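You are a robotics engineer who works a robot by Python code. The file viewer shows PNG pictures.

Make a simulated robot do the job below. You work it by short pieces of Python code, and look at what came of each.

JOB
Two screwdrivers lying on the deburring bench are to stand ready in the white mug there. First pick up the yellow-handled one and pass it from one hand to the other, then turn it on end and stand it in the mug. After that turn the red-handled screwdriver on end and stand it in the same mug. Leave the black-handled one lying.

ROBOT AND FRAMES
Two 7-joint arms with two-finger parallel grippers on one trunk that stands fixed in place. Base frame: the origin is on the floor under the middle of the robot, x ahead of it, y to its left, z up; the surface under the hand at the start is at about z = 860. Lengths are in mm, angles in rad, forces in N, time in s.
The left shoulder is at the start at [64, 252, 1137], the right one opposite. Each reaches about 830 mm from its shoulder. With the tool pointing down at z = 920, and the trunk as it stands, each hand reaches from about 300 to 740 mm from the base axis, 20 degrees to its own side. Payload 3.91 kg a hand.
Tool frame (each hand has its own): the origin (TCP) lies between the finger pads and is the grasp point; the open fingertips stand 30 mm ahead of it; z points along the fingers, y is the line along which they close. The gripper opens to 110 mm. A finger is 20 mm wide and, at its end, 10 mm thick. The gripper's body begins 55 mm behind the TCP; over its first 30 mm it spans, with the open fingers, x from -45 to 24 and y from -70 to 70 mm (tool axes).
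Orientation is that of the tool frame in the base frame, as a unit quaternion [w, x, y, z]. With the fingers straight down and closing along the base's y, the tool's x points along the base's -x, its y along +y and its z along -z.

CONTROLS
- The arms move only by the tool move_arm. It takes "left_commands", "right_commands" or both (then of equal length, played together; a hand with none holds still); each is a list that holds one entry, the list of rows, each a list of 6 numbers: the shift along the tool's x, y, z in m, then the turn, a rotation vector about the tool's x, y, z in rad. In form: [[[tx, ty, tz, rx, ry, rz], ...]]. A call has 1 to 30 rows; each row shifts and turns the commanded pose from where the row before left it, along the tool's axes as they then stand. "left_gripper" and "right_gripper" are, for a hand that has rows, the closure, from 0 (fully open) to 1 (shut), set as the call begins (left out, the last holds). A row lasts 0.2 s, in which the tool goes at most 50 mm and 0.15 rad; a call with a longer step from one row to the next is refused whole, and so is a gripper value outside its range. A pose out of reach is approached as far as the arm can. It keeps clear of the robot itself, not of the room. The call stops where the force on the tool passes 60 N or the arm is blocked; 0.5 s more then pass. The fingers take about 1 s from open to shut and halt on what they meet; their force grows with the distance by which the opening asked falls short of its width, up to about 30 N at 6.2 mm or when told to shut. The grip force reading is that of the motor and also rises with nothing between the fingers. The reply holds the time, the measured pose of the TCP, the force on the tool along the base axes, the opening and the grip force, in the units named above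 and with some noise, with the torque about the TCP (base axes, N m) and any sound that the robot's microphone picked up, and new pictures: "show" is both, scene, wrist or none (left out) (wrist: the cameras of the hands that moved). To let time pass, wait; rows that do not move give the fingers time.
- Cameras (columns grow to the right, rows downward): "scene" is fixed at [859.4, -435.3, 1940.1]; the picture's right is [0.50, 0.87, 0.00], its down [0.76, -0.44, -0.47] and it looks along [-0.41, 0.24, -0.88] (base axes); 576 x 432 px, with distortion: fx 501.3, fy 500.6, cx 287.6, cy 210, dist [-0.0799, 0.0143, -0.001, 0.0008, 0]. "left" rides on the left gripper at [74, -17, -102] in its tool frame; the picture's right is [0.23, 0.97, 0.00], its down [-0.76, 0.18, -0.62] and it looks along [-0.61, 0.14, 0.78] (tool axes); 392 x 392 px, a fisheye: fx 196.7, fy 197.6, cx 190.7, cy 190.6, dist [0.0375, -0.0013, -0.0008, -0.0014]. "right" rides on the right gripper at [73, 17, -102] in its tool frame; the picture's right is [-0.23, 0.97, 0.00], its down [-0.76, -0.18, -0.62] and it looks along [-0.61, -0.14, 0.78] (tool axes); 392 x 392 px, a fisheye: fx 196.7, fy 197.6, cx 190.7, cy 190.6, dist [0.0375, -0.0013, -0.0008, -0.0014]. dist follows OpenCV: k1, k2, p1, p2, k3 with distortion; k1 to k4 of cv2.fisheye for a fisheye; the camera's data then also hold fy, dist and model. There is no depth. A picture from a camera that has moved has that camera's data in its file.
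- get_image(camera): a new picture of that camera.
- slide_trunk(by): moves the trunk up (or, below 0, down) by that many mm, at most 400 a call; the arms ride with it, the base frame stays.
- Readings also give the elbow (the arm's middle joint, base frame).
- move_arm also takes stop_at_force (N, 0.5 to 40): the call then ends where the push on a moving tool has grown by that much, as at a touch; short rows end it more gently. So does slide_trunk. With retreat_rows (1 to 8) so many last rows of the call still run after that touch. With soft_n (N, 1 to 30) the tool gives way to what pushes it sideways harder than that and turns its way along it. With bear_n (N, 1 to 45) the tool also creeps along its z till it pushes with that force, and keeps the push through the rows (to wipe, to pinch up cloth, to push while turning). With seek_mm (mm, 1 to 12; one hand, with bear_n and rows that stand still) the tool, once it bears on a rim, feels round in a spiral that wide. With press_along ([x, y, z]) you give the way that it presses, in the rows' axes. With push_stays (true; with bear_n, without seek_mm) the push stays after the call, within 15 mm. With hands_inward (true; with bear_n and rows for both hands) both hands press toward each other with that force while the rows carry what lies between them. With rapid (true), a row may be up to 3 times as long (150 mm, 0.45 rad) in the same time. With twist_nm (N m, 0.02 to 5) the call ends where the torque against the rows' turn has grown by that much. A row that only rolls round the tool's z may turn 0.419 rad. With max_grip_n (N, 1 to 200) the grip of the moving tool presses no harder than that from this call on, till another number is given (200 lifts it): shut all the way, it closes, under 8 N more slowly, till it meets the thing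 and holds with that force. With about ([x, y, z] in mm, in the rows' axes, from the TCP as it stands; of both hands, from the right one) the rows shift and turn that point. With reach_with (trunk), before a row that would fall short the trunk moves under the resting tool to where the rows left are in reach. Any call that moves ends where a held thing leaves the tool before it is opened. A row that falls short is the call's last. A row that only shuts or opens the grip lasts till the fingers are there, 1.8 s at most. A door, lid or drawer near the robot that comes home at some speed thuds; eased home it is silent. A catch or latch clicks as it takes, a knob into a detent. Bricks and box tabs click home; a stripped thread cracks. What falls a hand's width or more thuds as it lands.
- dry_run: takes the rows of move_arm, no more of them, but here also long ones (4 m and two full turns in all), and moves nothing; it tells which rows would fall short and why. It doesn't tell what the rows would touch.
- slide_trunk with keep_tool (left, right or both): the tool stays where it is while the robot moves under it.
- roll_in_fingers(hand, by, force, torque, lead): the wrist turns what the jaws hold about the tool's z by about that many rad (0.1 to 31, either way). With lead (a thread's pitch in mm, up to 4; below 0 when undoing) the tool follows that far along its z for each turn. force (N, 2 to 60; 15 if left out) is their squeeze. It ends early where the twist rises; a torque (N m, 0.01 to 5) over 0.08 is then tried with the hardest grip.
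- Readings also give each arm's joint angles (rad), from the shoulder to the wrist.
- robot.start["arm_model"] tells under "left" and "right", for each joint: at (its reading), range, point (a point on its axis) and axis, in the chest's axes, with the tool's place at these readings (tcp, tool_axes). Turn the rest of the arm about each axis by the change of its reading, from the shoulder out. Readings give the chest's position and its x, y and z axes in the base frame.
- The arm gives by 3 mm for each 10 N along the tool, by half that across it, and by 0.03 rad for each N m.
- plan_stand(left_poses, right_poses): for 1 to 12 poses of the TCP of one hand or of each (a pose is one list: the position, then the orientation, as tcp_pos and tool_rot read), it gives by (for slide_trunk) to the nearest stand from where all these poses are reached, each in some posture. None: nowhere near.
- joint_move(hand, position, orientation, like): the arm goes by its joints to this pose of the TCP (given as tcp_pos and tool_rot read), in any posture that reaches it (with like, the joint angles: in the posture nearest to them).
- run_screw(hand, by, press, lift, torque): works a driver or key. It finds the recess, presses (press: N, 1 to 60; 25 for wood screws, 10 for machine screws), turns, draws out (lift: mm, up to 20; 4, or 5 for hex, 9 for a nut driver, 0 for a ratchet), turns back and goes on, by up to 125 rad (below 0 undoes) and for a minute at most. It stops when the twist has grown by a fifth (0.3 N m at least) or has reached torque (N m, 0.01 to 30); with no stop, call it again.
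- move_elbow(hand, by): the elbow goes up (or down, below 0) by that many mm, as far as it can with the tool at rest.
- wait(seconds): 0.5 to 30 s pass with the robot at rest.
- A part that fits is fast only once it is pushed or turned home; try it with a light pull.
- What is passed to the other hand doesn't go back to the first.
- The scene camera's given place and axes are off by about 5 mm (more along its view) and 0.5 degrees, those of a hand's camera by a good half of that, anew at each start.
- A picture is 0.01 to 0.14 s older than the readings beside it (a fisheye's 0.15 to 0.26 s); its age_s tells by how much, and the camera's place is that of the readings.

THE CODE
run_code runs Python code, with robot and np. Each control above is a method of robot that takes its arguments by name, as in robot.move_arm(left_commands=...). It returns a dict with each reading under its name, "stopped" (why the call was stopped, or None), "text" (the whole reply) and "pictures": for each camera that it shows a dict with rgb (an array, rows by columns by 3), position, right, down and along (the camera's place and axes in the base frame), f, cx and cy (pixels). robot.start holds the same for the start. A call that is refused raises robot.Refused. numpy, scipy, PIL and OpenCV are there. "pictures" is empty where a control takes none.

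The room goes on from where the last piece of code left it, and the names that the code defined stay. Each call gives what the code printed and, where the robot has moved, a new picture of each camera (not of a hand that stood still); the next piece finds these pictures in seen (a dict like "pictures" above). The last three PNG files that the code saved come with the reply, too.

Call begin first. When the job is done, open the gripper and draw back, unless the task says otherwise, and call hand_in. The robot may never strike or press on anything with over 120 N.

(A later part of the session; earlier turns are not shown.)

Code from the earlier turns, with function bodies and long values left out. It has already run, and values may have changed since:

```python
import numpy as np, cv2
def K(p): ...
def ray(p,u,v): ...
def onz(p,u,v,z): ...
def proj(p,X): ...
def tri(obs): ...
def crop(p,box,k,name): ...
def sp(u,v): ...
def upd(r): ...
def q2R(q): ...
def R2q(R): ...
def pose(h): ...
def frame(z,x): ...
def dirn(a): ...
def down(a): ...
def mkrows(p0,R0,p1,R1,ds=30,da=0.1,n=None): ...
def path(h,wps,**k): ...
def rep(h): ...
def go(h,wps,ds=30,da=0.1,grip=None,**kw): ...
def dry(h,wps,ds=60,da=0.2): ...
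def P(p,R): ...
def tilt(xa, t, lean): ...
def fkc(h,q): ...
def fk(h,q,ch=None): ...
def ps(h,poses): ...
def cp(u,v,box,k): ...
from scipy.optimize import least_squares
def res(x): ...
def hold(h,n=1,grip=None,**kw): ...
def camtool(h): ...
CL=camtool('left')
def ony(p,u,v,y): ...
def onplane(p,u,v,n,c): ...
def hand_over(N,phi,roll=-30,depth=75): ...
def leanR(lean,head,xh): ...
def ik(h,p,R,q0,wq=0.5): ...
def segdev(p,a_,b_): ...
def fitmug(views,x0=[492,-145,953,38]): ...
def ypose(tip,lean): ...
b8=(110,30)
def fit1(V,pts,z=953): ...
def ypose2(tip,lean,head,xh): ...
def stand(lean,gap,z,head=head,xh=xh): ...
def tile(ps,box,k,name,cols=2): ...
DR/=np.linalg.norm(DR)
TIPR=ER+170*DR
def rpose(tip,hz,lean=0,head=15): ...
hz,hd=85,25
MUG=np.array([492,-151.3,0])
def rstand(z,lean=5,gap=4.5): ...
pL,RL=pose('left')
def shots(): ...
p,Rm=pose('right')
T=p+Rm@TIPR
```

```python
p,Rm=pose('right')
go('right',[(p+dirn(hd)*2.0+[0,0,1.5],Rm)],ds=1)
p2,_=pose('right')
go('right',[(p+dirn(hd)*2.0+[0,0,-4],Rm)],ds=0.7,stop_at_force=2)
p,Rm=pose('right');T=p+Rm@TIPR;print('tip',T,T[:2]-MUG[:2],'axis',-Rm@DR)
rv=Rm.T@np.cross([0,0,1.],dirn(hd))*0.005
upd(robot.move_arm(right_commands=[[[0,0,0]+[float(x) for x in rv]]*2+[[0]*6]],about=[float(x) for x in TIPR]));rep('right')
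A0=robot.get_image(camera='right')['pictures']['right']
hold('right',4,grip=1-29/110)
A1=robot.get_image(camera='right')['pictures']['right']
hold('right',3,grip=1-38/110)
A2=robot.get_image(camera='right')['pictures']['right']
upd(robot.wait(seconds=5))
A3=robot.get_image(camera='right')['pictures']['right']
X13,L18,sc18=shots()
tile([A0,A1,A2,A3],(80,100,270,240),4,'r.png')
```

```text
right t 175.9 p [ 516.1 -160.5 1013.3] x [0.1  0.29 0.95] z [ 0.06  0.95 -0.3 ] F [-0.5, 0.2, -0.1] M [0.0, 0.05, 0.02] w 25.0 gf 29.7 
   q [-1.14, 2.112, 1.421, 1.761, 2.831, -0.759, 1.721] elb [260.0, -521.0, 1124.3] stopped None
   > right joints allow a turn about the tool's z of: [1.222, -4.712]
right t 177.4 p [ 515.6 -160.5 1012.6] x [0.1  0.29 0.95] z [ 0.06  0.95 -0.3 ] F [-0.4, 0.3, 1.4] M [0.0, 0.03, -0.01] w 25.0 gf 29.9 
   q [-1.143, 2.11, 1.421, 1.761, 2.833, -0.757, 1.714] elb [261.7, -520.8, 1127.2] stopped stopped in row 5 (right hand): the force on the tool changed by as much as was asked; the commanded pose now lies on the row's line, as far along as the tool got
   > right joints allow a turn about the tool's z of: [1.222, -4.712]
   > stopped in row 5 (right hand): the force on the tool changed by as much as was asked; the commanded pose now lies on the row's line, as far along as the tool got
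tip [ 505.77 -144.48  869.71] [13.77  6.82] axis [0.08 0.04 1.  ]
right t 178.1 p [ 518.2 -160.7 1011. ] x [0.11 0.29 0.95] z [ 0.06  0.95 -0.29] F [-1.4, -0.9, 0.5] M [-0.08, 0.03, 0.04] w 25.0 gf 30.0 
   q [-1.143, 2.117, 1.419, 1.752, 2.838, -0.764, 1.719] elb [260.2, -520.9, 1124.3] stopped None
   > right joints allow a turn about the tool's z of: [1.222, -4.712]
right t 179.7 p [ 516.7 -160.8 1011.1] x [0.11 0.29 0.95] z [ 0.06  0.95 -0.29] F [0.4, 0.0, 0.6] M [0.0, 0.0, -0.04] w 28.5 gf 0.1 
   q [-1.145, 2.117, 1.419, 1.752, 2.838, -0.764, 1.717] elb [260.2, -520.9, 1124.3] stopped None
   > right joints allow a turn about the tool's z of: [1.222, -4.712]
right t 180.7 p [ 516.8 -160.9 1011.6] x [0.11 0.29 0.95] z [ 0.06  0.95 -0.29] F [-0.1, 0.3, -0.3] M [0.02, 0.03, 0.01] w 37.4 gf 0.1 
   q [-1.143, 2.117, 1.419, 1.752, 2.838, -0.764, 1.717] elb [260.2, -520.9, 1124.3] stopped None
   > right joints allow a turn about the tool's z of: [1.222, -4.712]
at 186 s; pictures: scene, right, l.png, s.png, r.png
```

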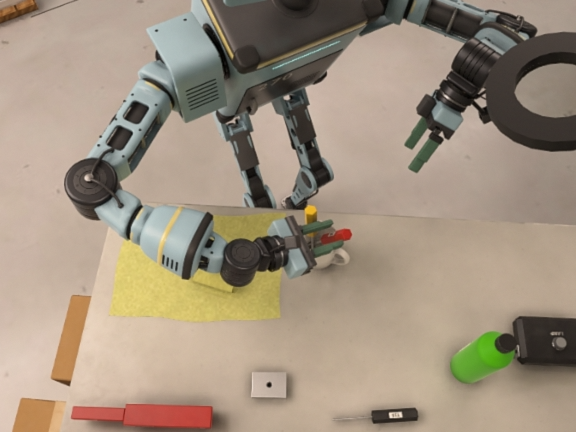

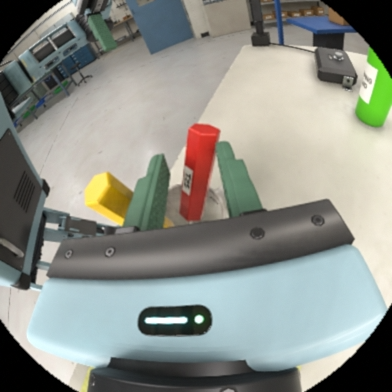

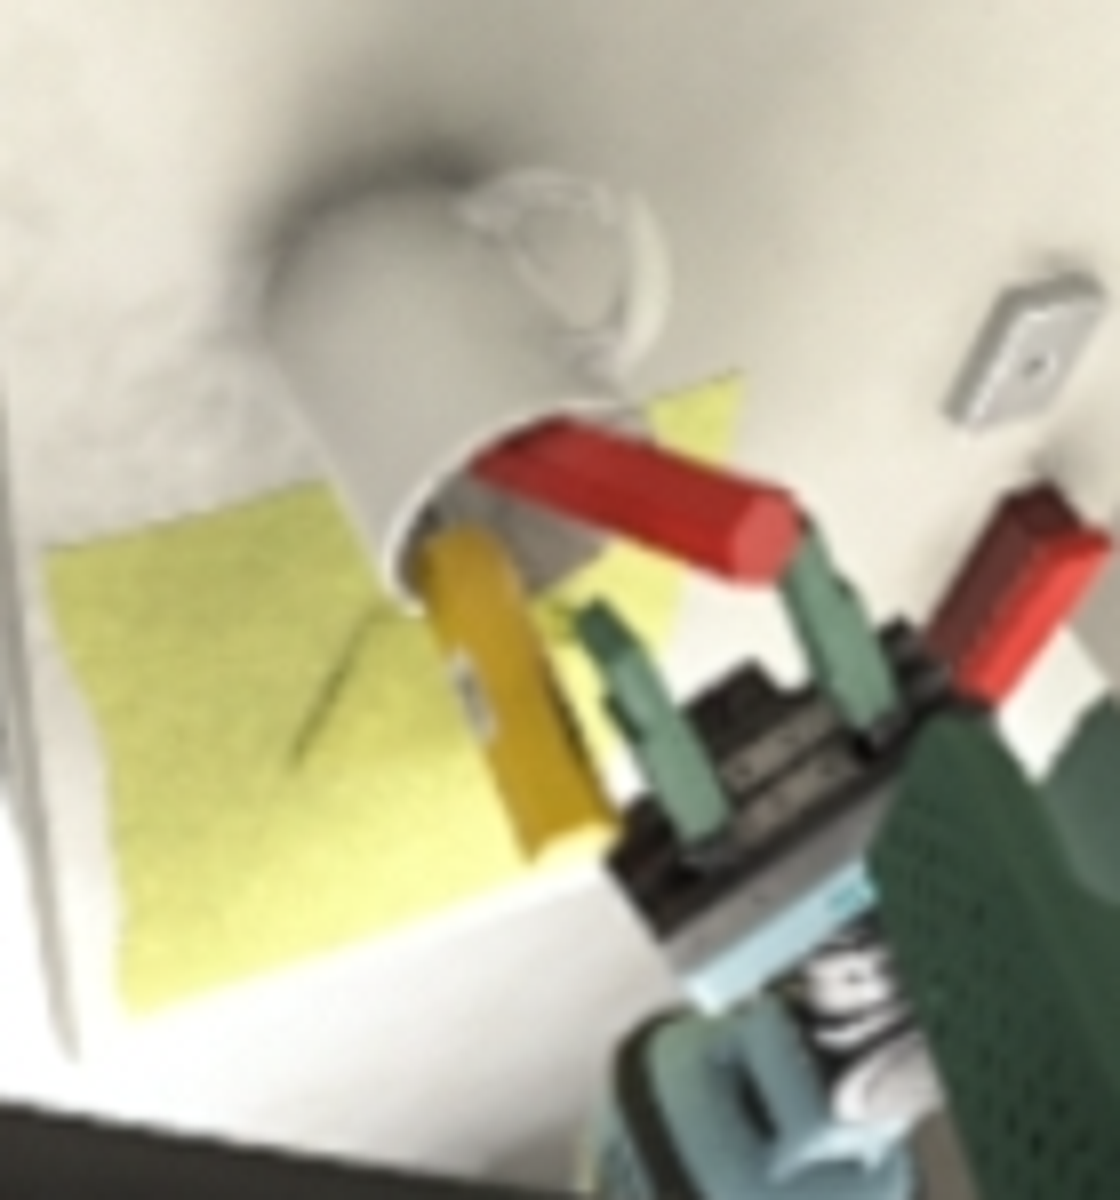

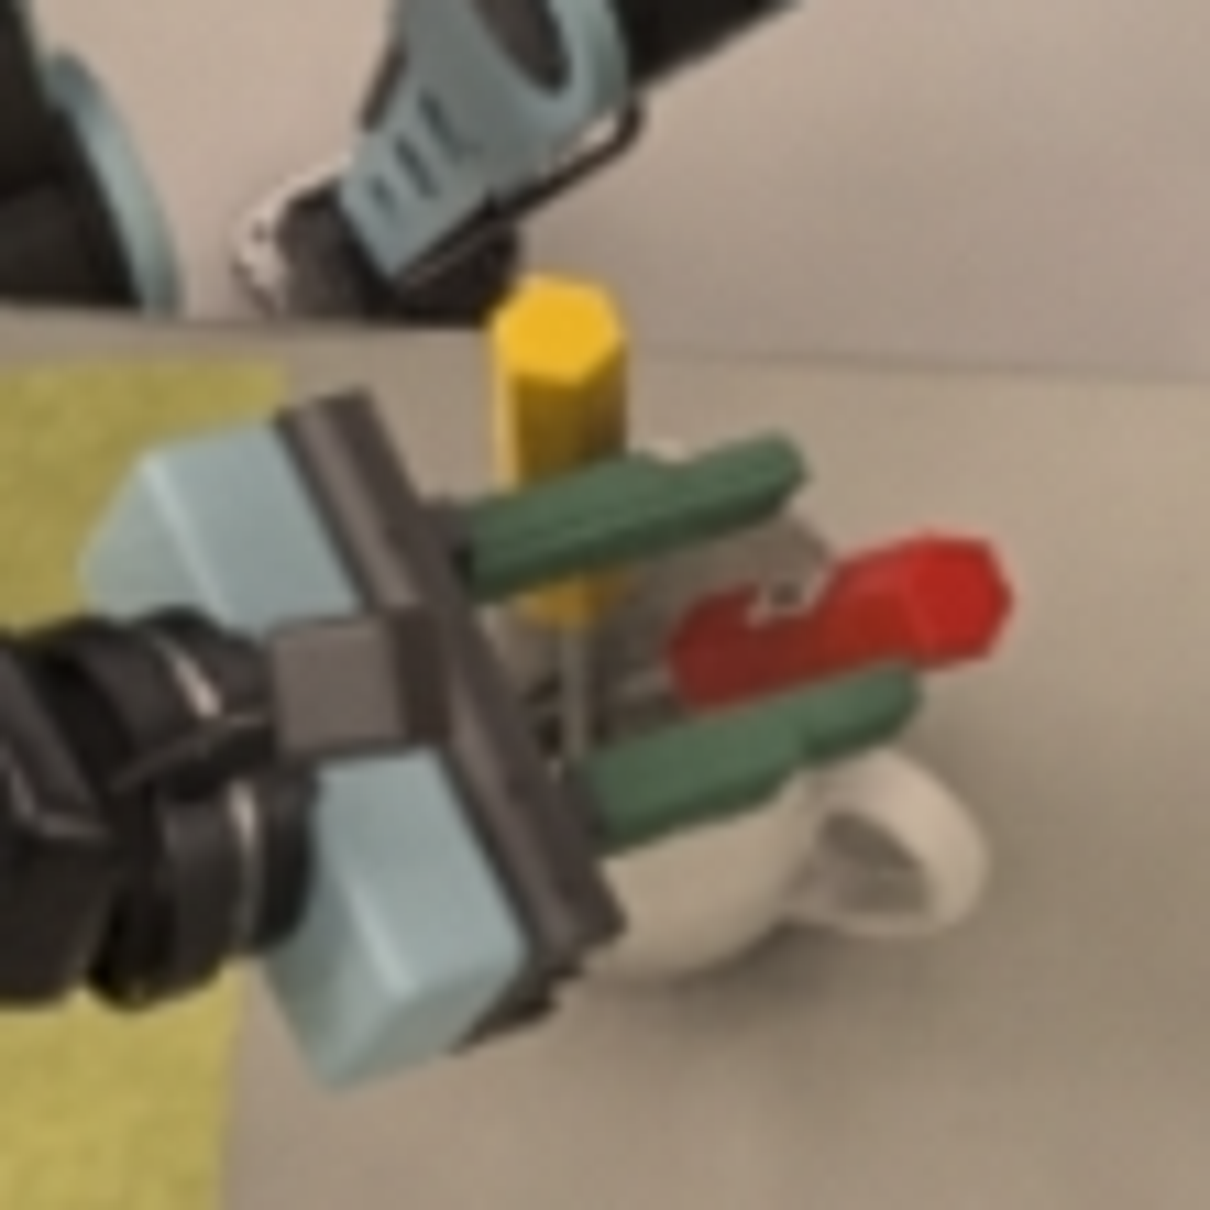

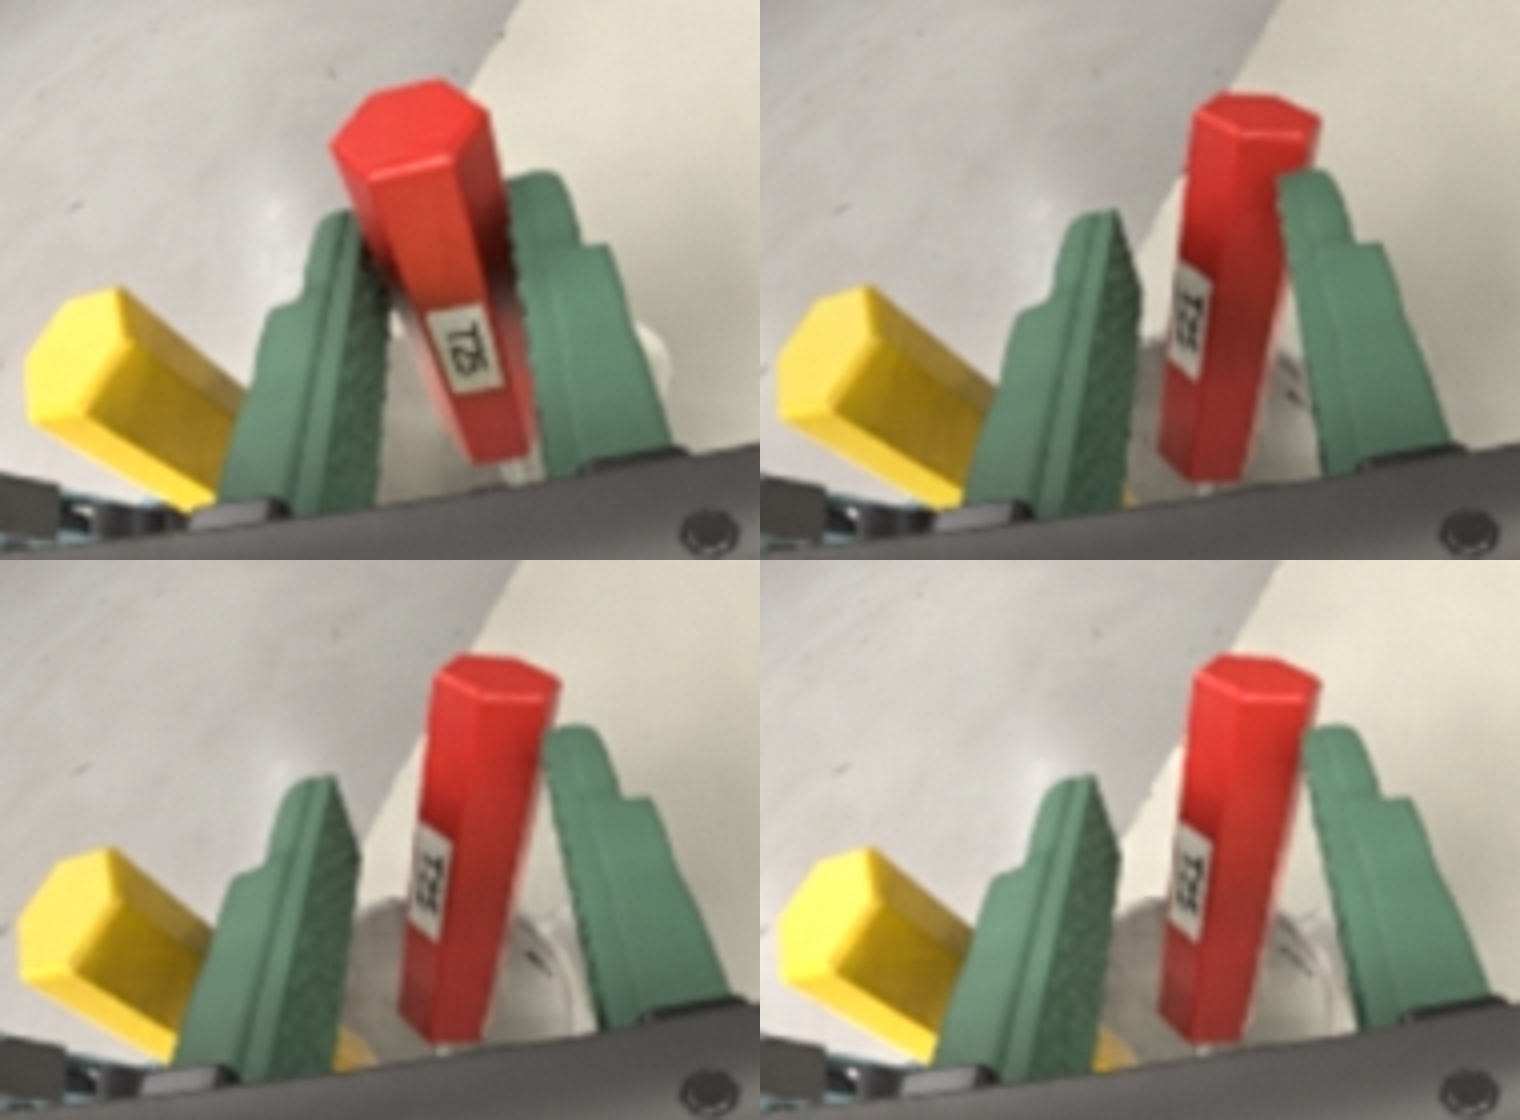

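```python
p,Rm=pose('right')
w=[(p-Rm[:,2]*70,Rm),(np.array([490,-320,1080.]),Rm)]
r=dry('right',w,ds=20)
go('right',w[:1],ds=7)
X14=robot.get_image(camera='right')['pictures']['right']
go('right',w[1:],ds=20)
upd(robot.wait(seconds=0.6))
X15,L19,sc19=shots()
```

```text
every row is in reach
right t 188.1 p [ 511.5 -227.9 1031.5] x [0.11 0.29 0.95] z [ 0.06  0.95 -0.3 ] F [-0.5, 0.2, -0.4] M [0.0, 0.01, 0.0] w 37.4 gf 0.1 
   q [-1.093, 1.995, 1.415, 1.702, 2.859, -0.941, 1.702] elb [227.5, -541.5, 1134.0] stopped None
   > right joints allow a turn about the tool's z of: [1.222, -4.712]
right t 189.6 p [ 490.  -318.6 1082.1] x [0.11 0.29 0.95] z [ 0.06  0.95 -0.3 ] F [0.7, -0.1, 0.5] M [-0.01, -0.01, -0.02] w 37.4 gf 0.0 
   q [-0.969, 1.831, 1.41, 1.627, 2.864, -1.204, 1.745] elb [174.6, -566.2, 1146.7] stopped None
   > right joints allow a turn about the tool's z of: [1.222, -4.712]
at 190 s; pictures: scene, right, r.png, l.png, s.png
```

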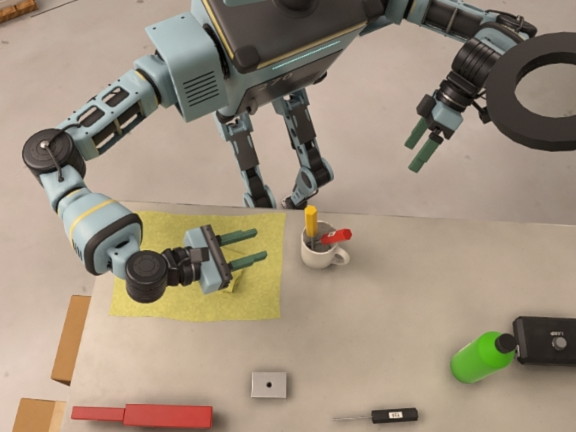

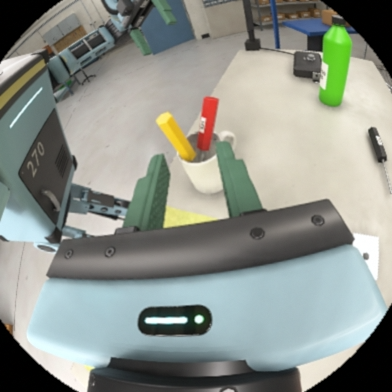

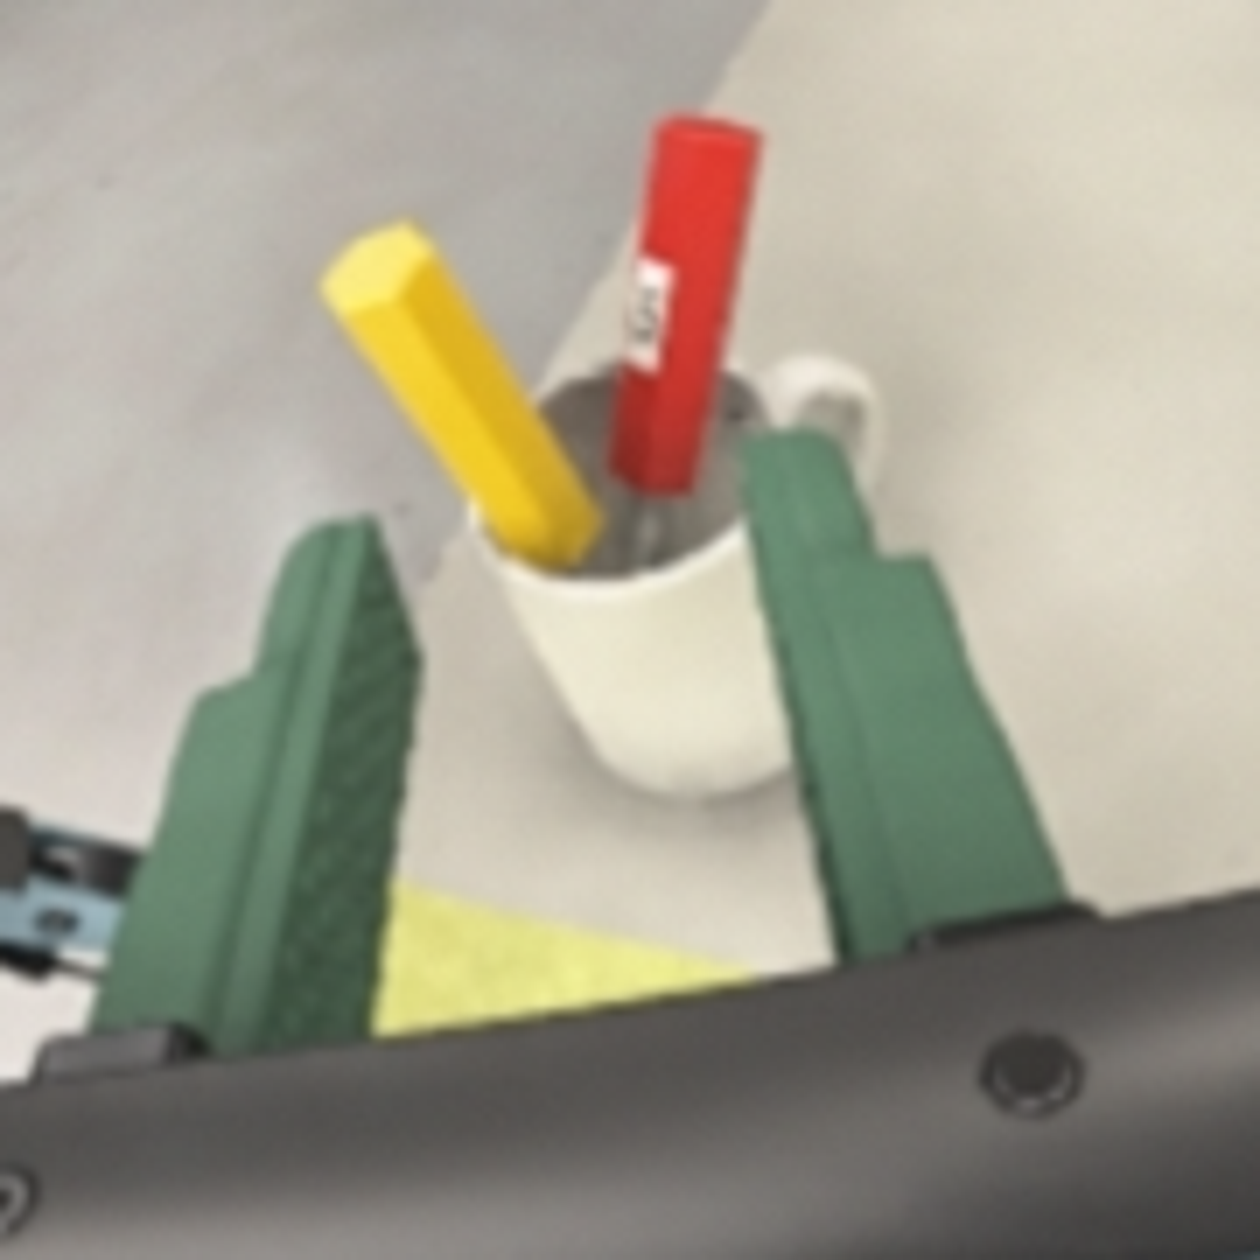

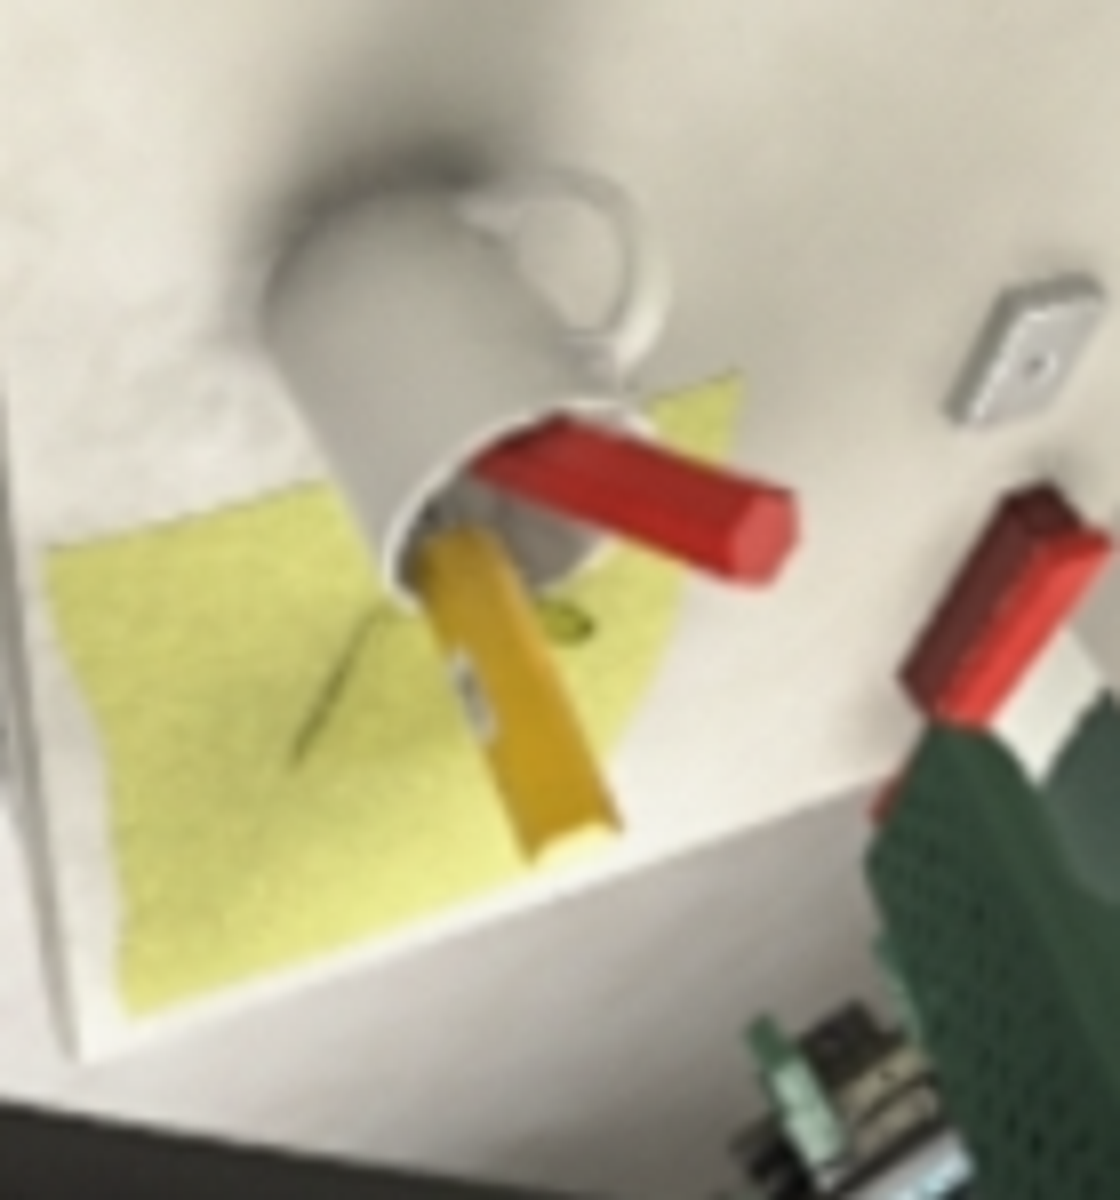

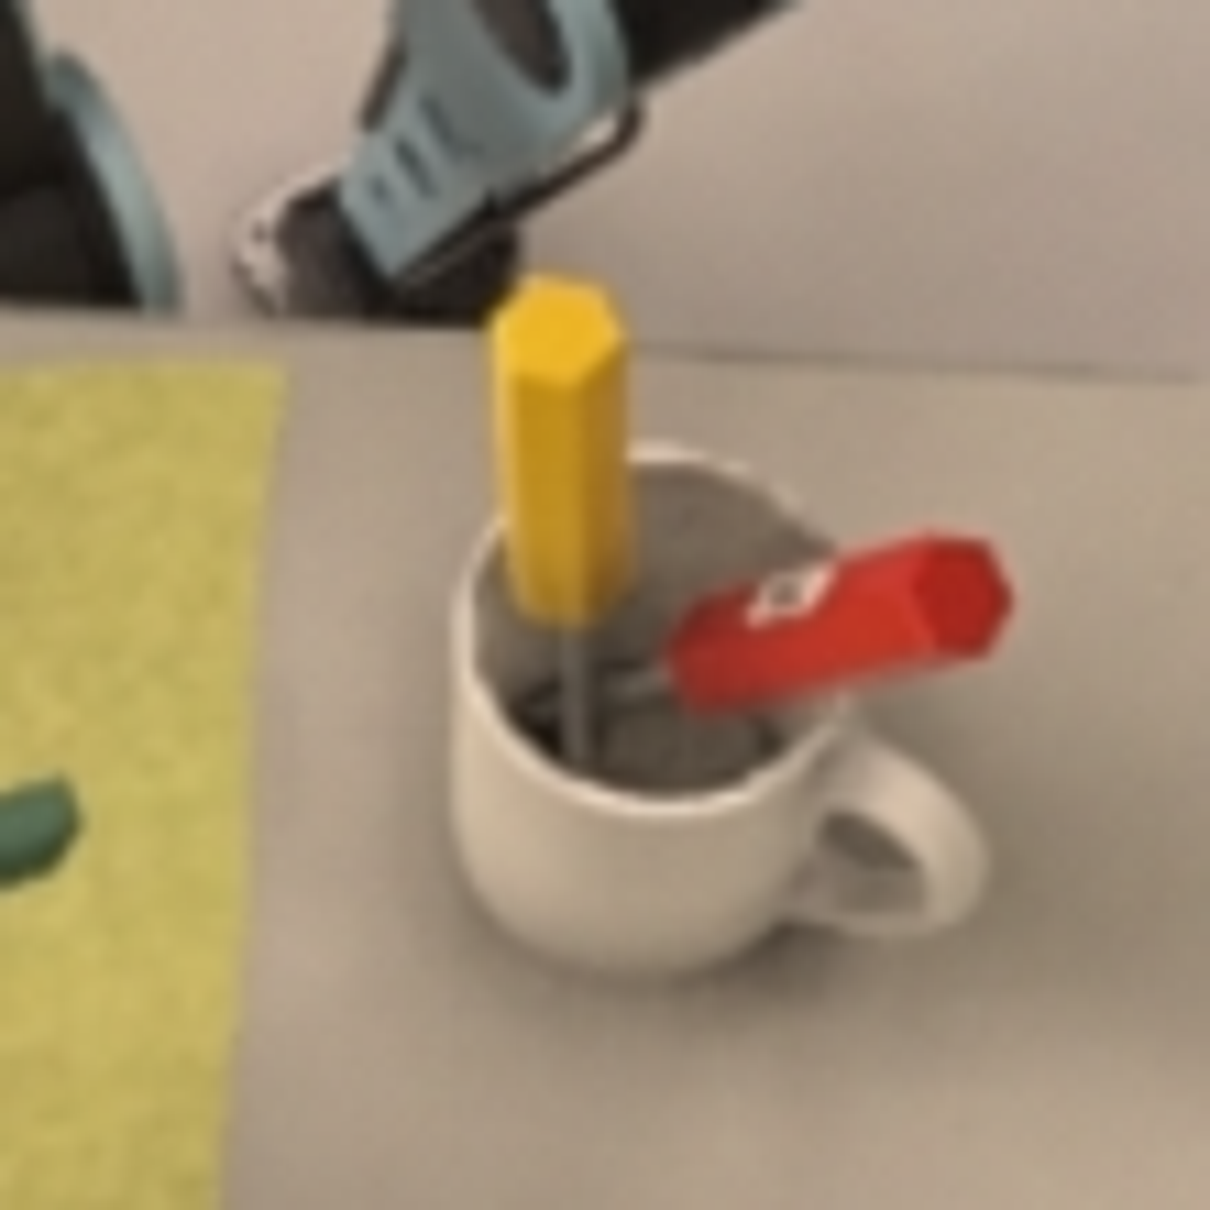

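```python
bs=(260,180);bl=(140,75);br=(110,80)
rt=tri([(sc19,*cp(963,598,bs,11)),(L19,*cp(764,537,bl,8)),(X15,*cp(710,130,br,7))]);print('red top',rt)
rn=tri([(sc19,*cp(705,657,bs,11)),(X15,*cp(655,475,br,7))]);print('red neck',rn)
yt=tri([(sc19,*cp(559,330,bs,11)),(L19,*cp(577,845,bl,8)),(X15,*cp(378,268,br,7))]);print('y top',yt)
T=onz(sc19,*cp(535,718,bs,11),868);print('red tip?',T)
d=rt[0]-T;print(np.linalg.norm(d),np.degrees(np.arccos(d[2]/np.linalg.norm(d))),np.degrees(np.arctan2(d[1],d[0])))
print('y tip',onz(sc19,*cp(578,775,bs,11),867))
E=rt[0]+[-0.5,-3,0];d/=np.linalg.norm(d);hr=np.degrees(np.arctan2(d[1],d[0]))
TIPL=np.array([0,0,159.])
def lpose(tip,lean,head,xh):
    R_=leanR(lean,head,xh); return np.array(tip,float)-R_@TIPL,R_
for xh_ in (hr-90,hr+90):
  Rn=frame(-d,dirn(xh_))
  for hd2 in (hr,75,90):
    print(round(xh_),round(hd2),end=' ');dry('left',[(E+d*70,Rn),(E-d*11,Rn),lpose(MUG+dirn(hd2)*15+[0,0,866],5,hd2,xh_+hd2-hr),lpose(MUG+dirn(hd2)*15+[0,0,930],5,hd2,xh_+hd2-hr)],ds=40)
```

```text
red top (array([ 536.61, -111.92, 1014.78]), [array([-1.  , -0.21]), array([ 0.3 , -1.22]), array([-0.39, -0.83])])
red neck (array([ 496.86, -135.32,  936.64]), [array([0.05, 0.35]), array([-0.46, -0.1 ])])
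y top (array([ 461.79, -154.34, 1035.66]), [array([-0.52,  0.51]), array([-0.59, -0.27]), array([-0.19, -1.24])])
red tip? [ 465.31 -153.31  868.  ]
168.34597098449433 29.323639067484446 30.131325911993713
y tip [ 480.84 -151.96  867.  ]
-60 30 left hand would fall short: row 8, 9, 10, 11, 12, 13, 14, 15, 16, 17 (row 8: joint 7 at its end (1 is at the shoulder); short by 7.0 mm and 0.07 rad; no clear posture reaches the last pose from here; it does with the tool turned by [-0.07, -0.244, 0.017] rad about the base axes; with reach_with the robot looks for a place from which the rows are in reach)
-60 75 left hand would fall short: row 8, 9, 10, 11, 12, 13 (row 8: joint 7 at its end (1 is at the shoulder); short by 7.0 mm and 0.07 rad; another posture of the arm reaches the last pose; with reach_with the robot looks for a place from which the rows are in reach)
-60 90 left hand would fall short: row 8, 9, 10, 11, 12, 13 (row 8: joint 7 at its end (1 is at the shoulder); short by 7.0 mm and 0.07 rad; another posture of the arm reaches the last pose; with reach_with the robot looks for a place from which the rows are in reach)
120 30 left hand would fall short: row 8, 9, 10, 11, 12, 13, 14, 15, 16 (row 8: the arm would meet the robot's body; short by 23.0 mm and 0.192 rad; no clear posture reaches the last pose from here; it does with the tool turned by [-0.07, -0.244, 0.017] rad about the base axes; with reach_with the robot looks for a place from which the rows are in reach)
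120 75 left hand would fall short: row 8, 9, 10, 11 (row 8: the arm would meet the robot's body; short by 23.0 mm and 0.192 rad; another posture of the arm reaches the last pose; with reach_with the robot looks for a place from which the rows are in reach)
120 90 left hand would fall short: row 8, 9, 10, 11 (row 8: the arm would meet the robot's body; short by 23.0 mm and 0.192 rad; another posture of the arm reaches the last pose; with reach_with the robot looks for a place from which the rows are in reach)
at 190 s; pictures: scene
```

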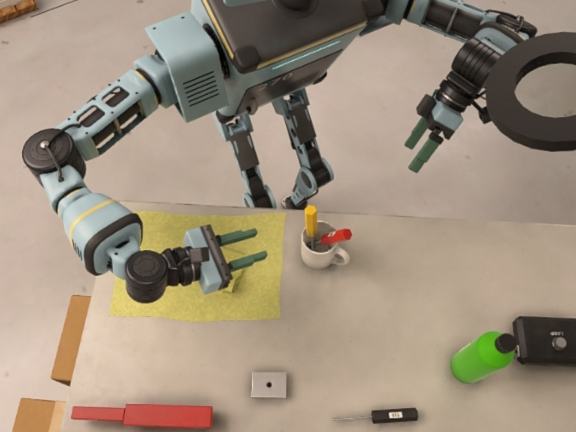

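```python
def lframe(a,hd_,b=25):
    side=dirn(hd_+90); side=side-a*(side@a); side/=np.linalg.norm(side)
    z=-(np.cos(np.radians(b))*a+np.sin(np.radians(b))*side); return frame(z,side)
def axis(lean,hd_): return np.sin(np.radians(lean))*dirn(hd_)+np.array([0,0,np.cos(np.radians(lean))])
for b in (25,35):
    DLr=np.array([np.sin(np.radians(b)),0,np.cos(np.radians(b))]); EL=np.array([0,0,12.])-22*DLr; TL=EL+170*DLr
    def lp(tip,lean,hd_):
        R_=lframe(axis(lean,hd_),hd_,b); return np.array(tip,float)-R_@TL,R_
    Rn=lframe(d,hr,b); pn=E-Rn@EL
    for hd2 in (30,45):
        print(b,hd2,end=' ');dry('left',[(pn-Rn[:,2]*90,Rn),(pn,Rn),(pn+d*50,Rn),lp(MUG+dirn(hd2)*16+[0,0,910],5,hd2),lp(MUG+dirn(hd2)*15+[0,0,864],5,hd2),lp(MUG+dirn(hd2)*15+[0,0,930],5,hd2)],ds=40)
```

```text
25 30 every row is in reach
25 45 every row is in reach
35 30 every row is in reach
35 45 every row is in reach
at 190 s; pictures: scene
```

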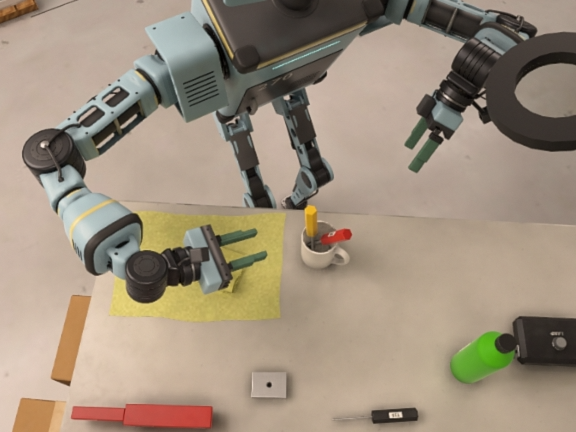

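```python
b=25
DLr=np.array([np.sin(np.radians(b)),0,np.cos(np.radians(b))]); EL=np.array([0,0,12.])-22*DLr; TL=EL+170*DLr
Rn=lframe(d,hr,b); pn=E-Rn@EL
go('left',[(pn-Rn[:,2]*110,Rn),(pn-Rn[:,2]*60,Rn)],ds=15,da=0.08,grip=1-52/110)
upd(robot.wait(seconds=0.8));rep('left')
L20=robot.get_image(camera='left')['pictures']['left'];X16=robot.get_image(camera='right')['pictures']['right']
crop(L20,(110,30,290,210),7,'l.png');crop(X16,(130,40,270,200),8,'r.png')
```

```text
left t 195.4 p [ 538.3  -78.8 1054.2] x [-0.64  0.68 -0.37] z [-0.17 -0.59 -0.79] F [0.4, -0.5, 0.8] M [0.0, -0.02, 0.0] w 52.3 gf 0.2 
   q [1.962, 0.15, -1.227, 1.236, 1.848, -1.386, 0.141] elb [397.7, 272.6, 1125.0] stopped None
   > left joints allow a turn about the tool's z of: [3.142, -2.967]
left t 196.2 p [ 538.4  -78.5 1054.2] x [-0.63  0.68 -0.37] z [-0.17 -0.59 -0.79] F [0.3, 0.7, 0.2] M [0.04, 0.02, 0.02] w 52.3 gf 0.1 
   q [1.962, 0.152, -1.227, 1.236, 1.848, -1.386, 0.141] elb [398.5, 276.4, 1119.6] stopped None
at 196 s; pictures: scene, left, l.png, r.png
```

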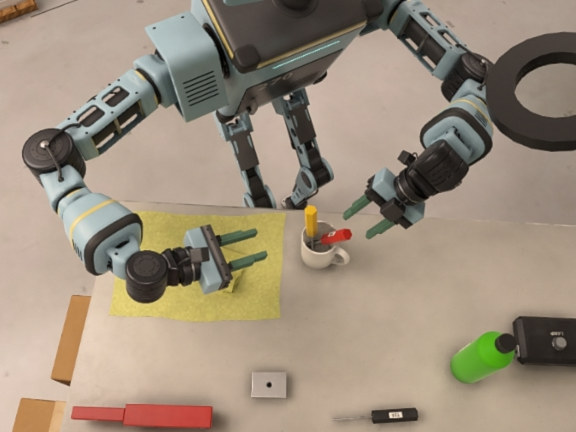

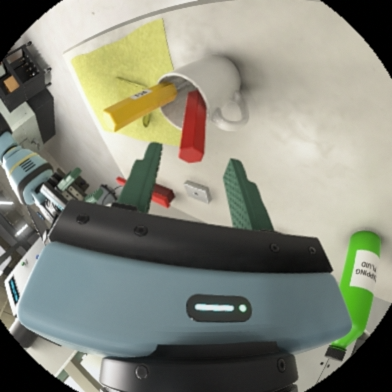

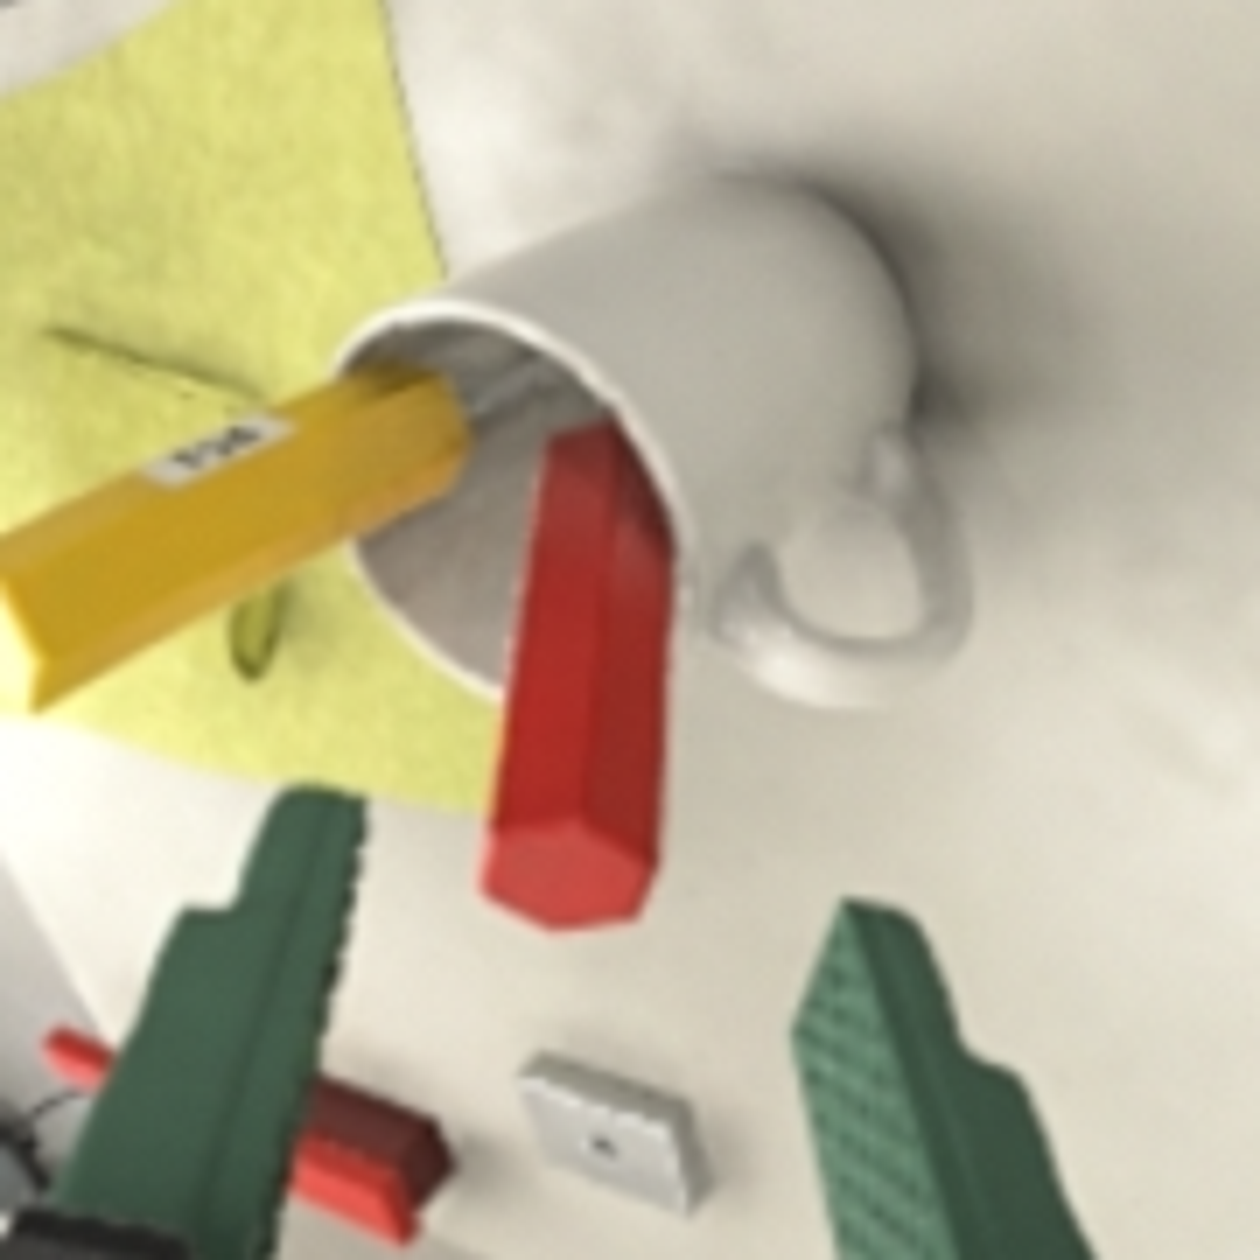

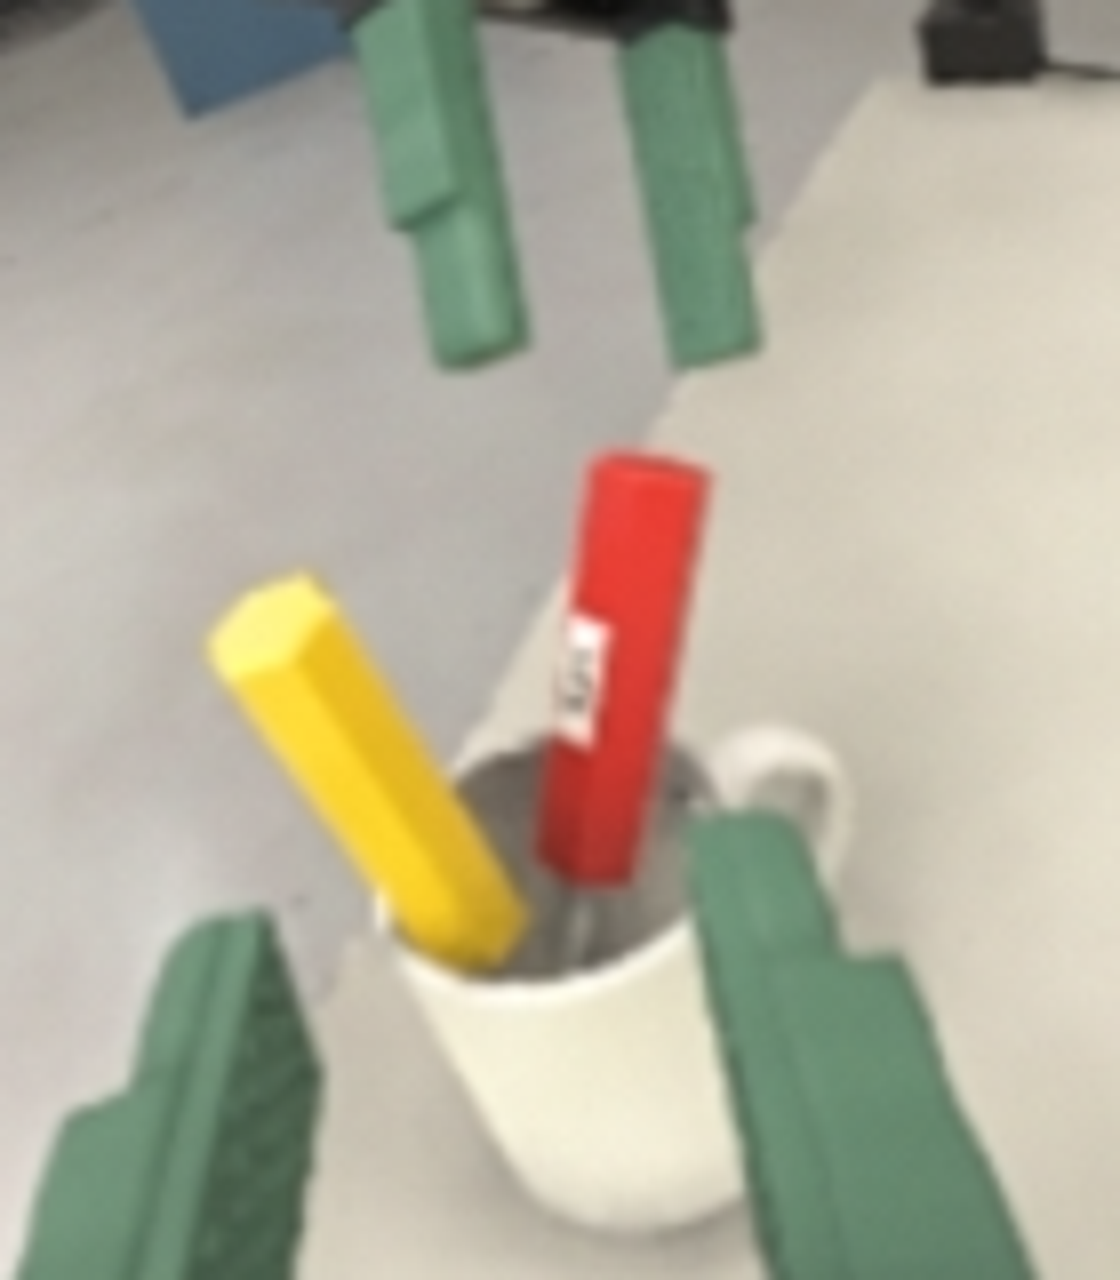

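```python
bx=(130,40)
hexL=[cp(uu,v,b8,7) for uu,v in [(583,818),(657,860),(640,917),(553,932),(481,890),(490,832)]]
neckL=[cp(610,425,b8,7),cp(548,438,b8,7)]
pL,RL=pose('left')
L20c=dict(L20);L20c['position']=L20['position']-RL[:,1]*2.5
def model(x):
    a=axis(x[3],x[4]);e1=dirn(x[4]+90);e2=np.cross(e1,a)
    V=[12.9*(np.cos(np.radians(x[5]+60*k))*e1+np.sin(np.radians(x[5]+60*k))*e2) for k in range(6)]
    return x[:3],a,V
def res(x):
    E_,a,V=model(x);r_=[]
    for k in range(6): r_+=list(proj(L20c,E_+V[k])-hexL[k])
    r_+=list(proj(L20c,E_+V[0]-90*a)-neckL[0])+list(proj(L20c,E_+V[5]-90*a)-neckL[1])
    r_+=list(proj(X16,E_)-cp(650,466,bx,8))+list(proj(X16,E_-90*a)-cp(588,862,bx,8))
    return r_
o=least_squares(res,[536,-115,1014,30,30,0]);print(o.x,np.round(o.fun,1))
E3,a3,V3_=model(o.x);print('tip',E3-170*a3,'E in tool',RL.T@(E3-pL),'axis in tool',RL.T@a3,'cam',RL.T@(L20['position']-pL))
rimL20=[cp(uu,v,b8,7) for uu,v in [(345,355),(380,320),(440,307),(510,322),(580,370),(640,445),(680,525),(352,560),(395,625),(445,668),(490,692)]]
print('rim',fit1(L20c,rimL20,952))
```

```text
[ 534.25 -114.02 1014.98   30.33   36.63    2.52] [ 0.2 -1.   1.   0.   0.5  0.8 -0.1  1.  -0.8  1.  -0.5  0.1  0.9 -1.2 -0.7 -0.1 -1.3  0.4  0.7  1.7]
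tip [ 465.35 -165.24  868.25] E in tool [-6.85  0.36 52.63] axis in tool [-0.37  0.02 -0.93] cam [  74.44  -16.35 -102.73]
rim [ 491.97 -154.65   38.44]
at 196 s; pictures: none, as the robot has not moved
```

```python
hr=35; a_=axis(30.3,hr); Rn=lframe(a_,hr,b); pn=E3-Rn@EL
go('left',[(pn-Rn[:,2]*40,Rn),(pn,Rn)],ds=5,da=0.04,grip=1-44/110,stop_at_force=3)
upd(robot.wait(seconds=0.8));rep('left')
L21=robot.get_image(camera='left')['pictures']['left'];X17=robot.get_image(camera='right')['pictures']['right']
crop(L21,(110,50,290,230),7,'l.png');crop(X17,(130,40,270,200),8,'r.png')
CLc=dict(CL);CLc['position']=CL['position']-np.array([0,2.5,0])
print([(proj(CLc,X_)-[110,50]+.5)*7 for X_ in (EL,EL+90*DLr)])
```

```text
left t 199.3 p [ 528.1 -113.9 1005.2] x [-0.7   0.62 -0.36] z [-0.14 -0.61 -0.78] F [0.6, 0.6, -1.3] M [0.02, 0.02, 0.01] w 44.0 gf 0.1 
   q [1.878, 0.108, -1.272, 1.272, 1.759, -1.264, 0.255] elb [396.2, 261.8, 1098.2] stopped None
   > left joints allow a turn about the tool's z of: [3.142, -2.793]
left t 200.1 p [ 527.1 -113.5 1004.8] x [-0.7   0.62 -0.36] z [-0.14 -0.61 -0.78] F [0.5, 0.3, 0.7] M [0.03, -0.03, 0.01] w 44.0 gf 0.1 
   q [1.88, 0.11, -1.272, 1.272, 1.759, -1.262, 0.255] elb [396.2, 261.8, 1098.2] stopped None
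[array([ 567.63, 1077.39]), array([635.68, 426.37])]
at 200 s; pictures: scene, left, l.png, r.png
```

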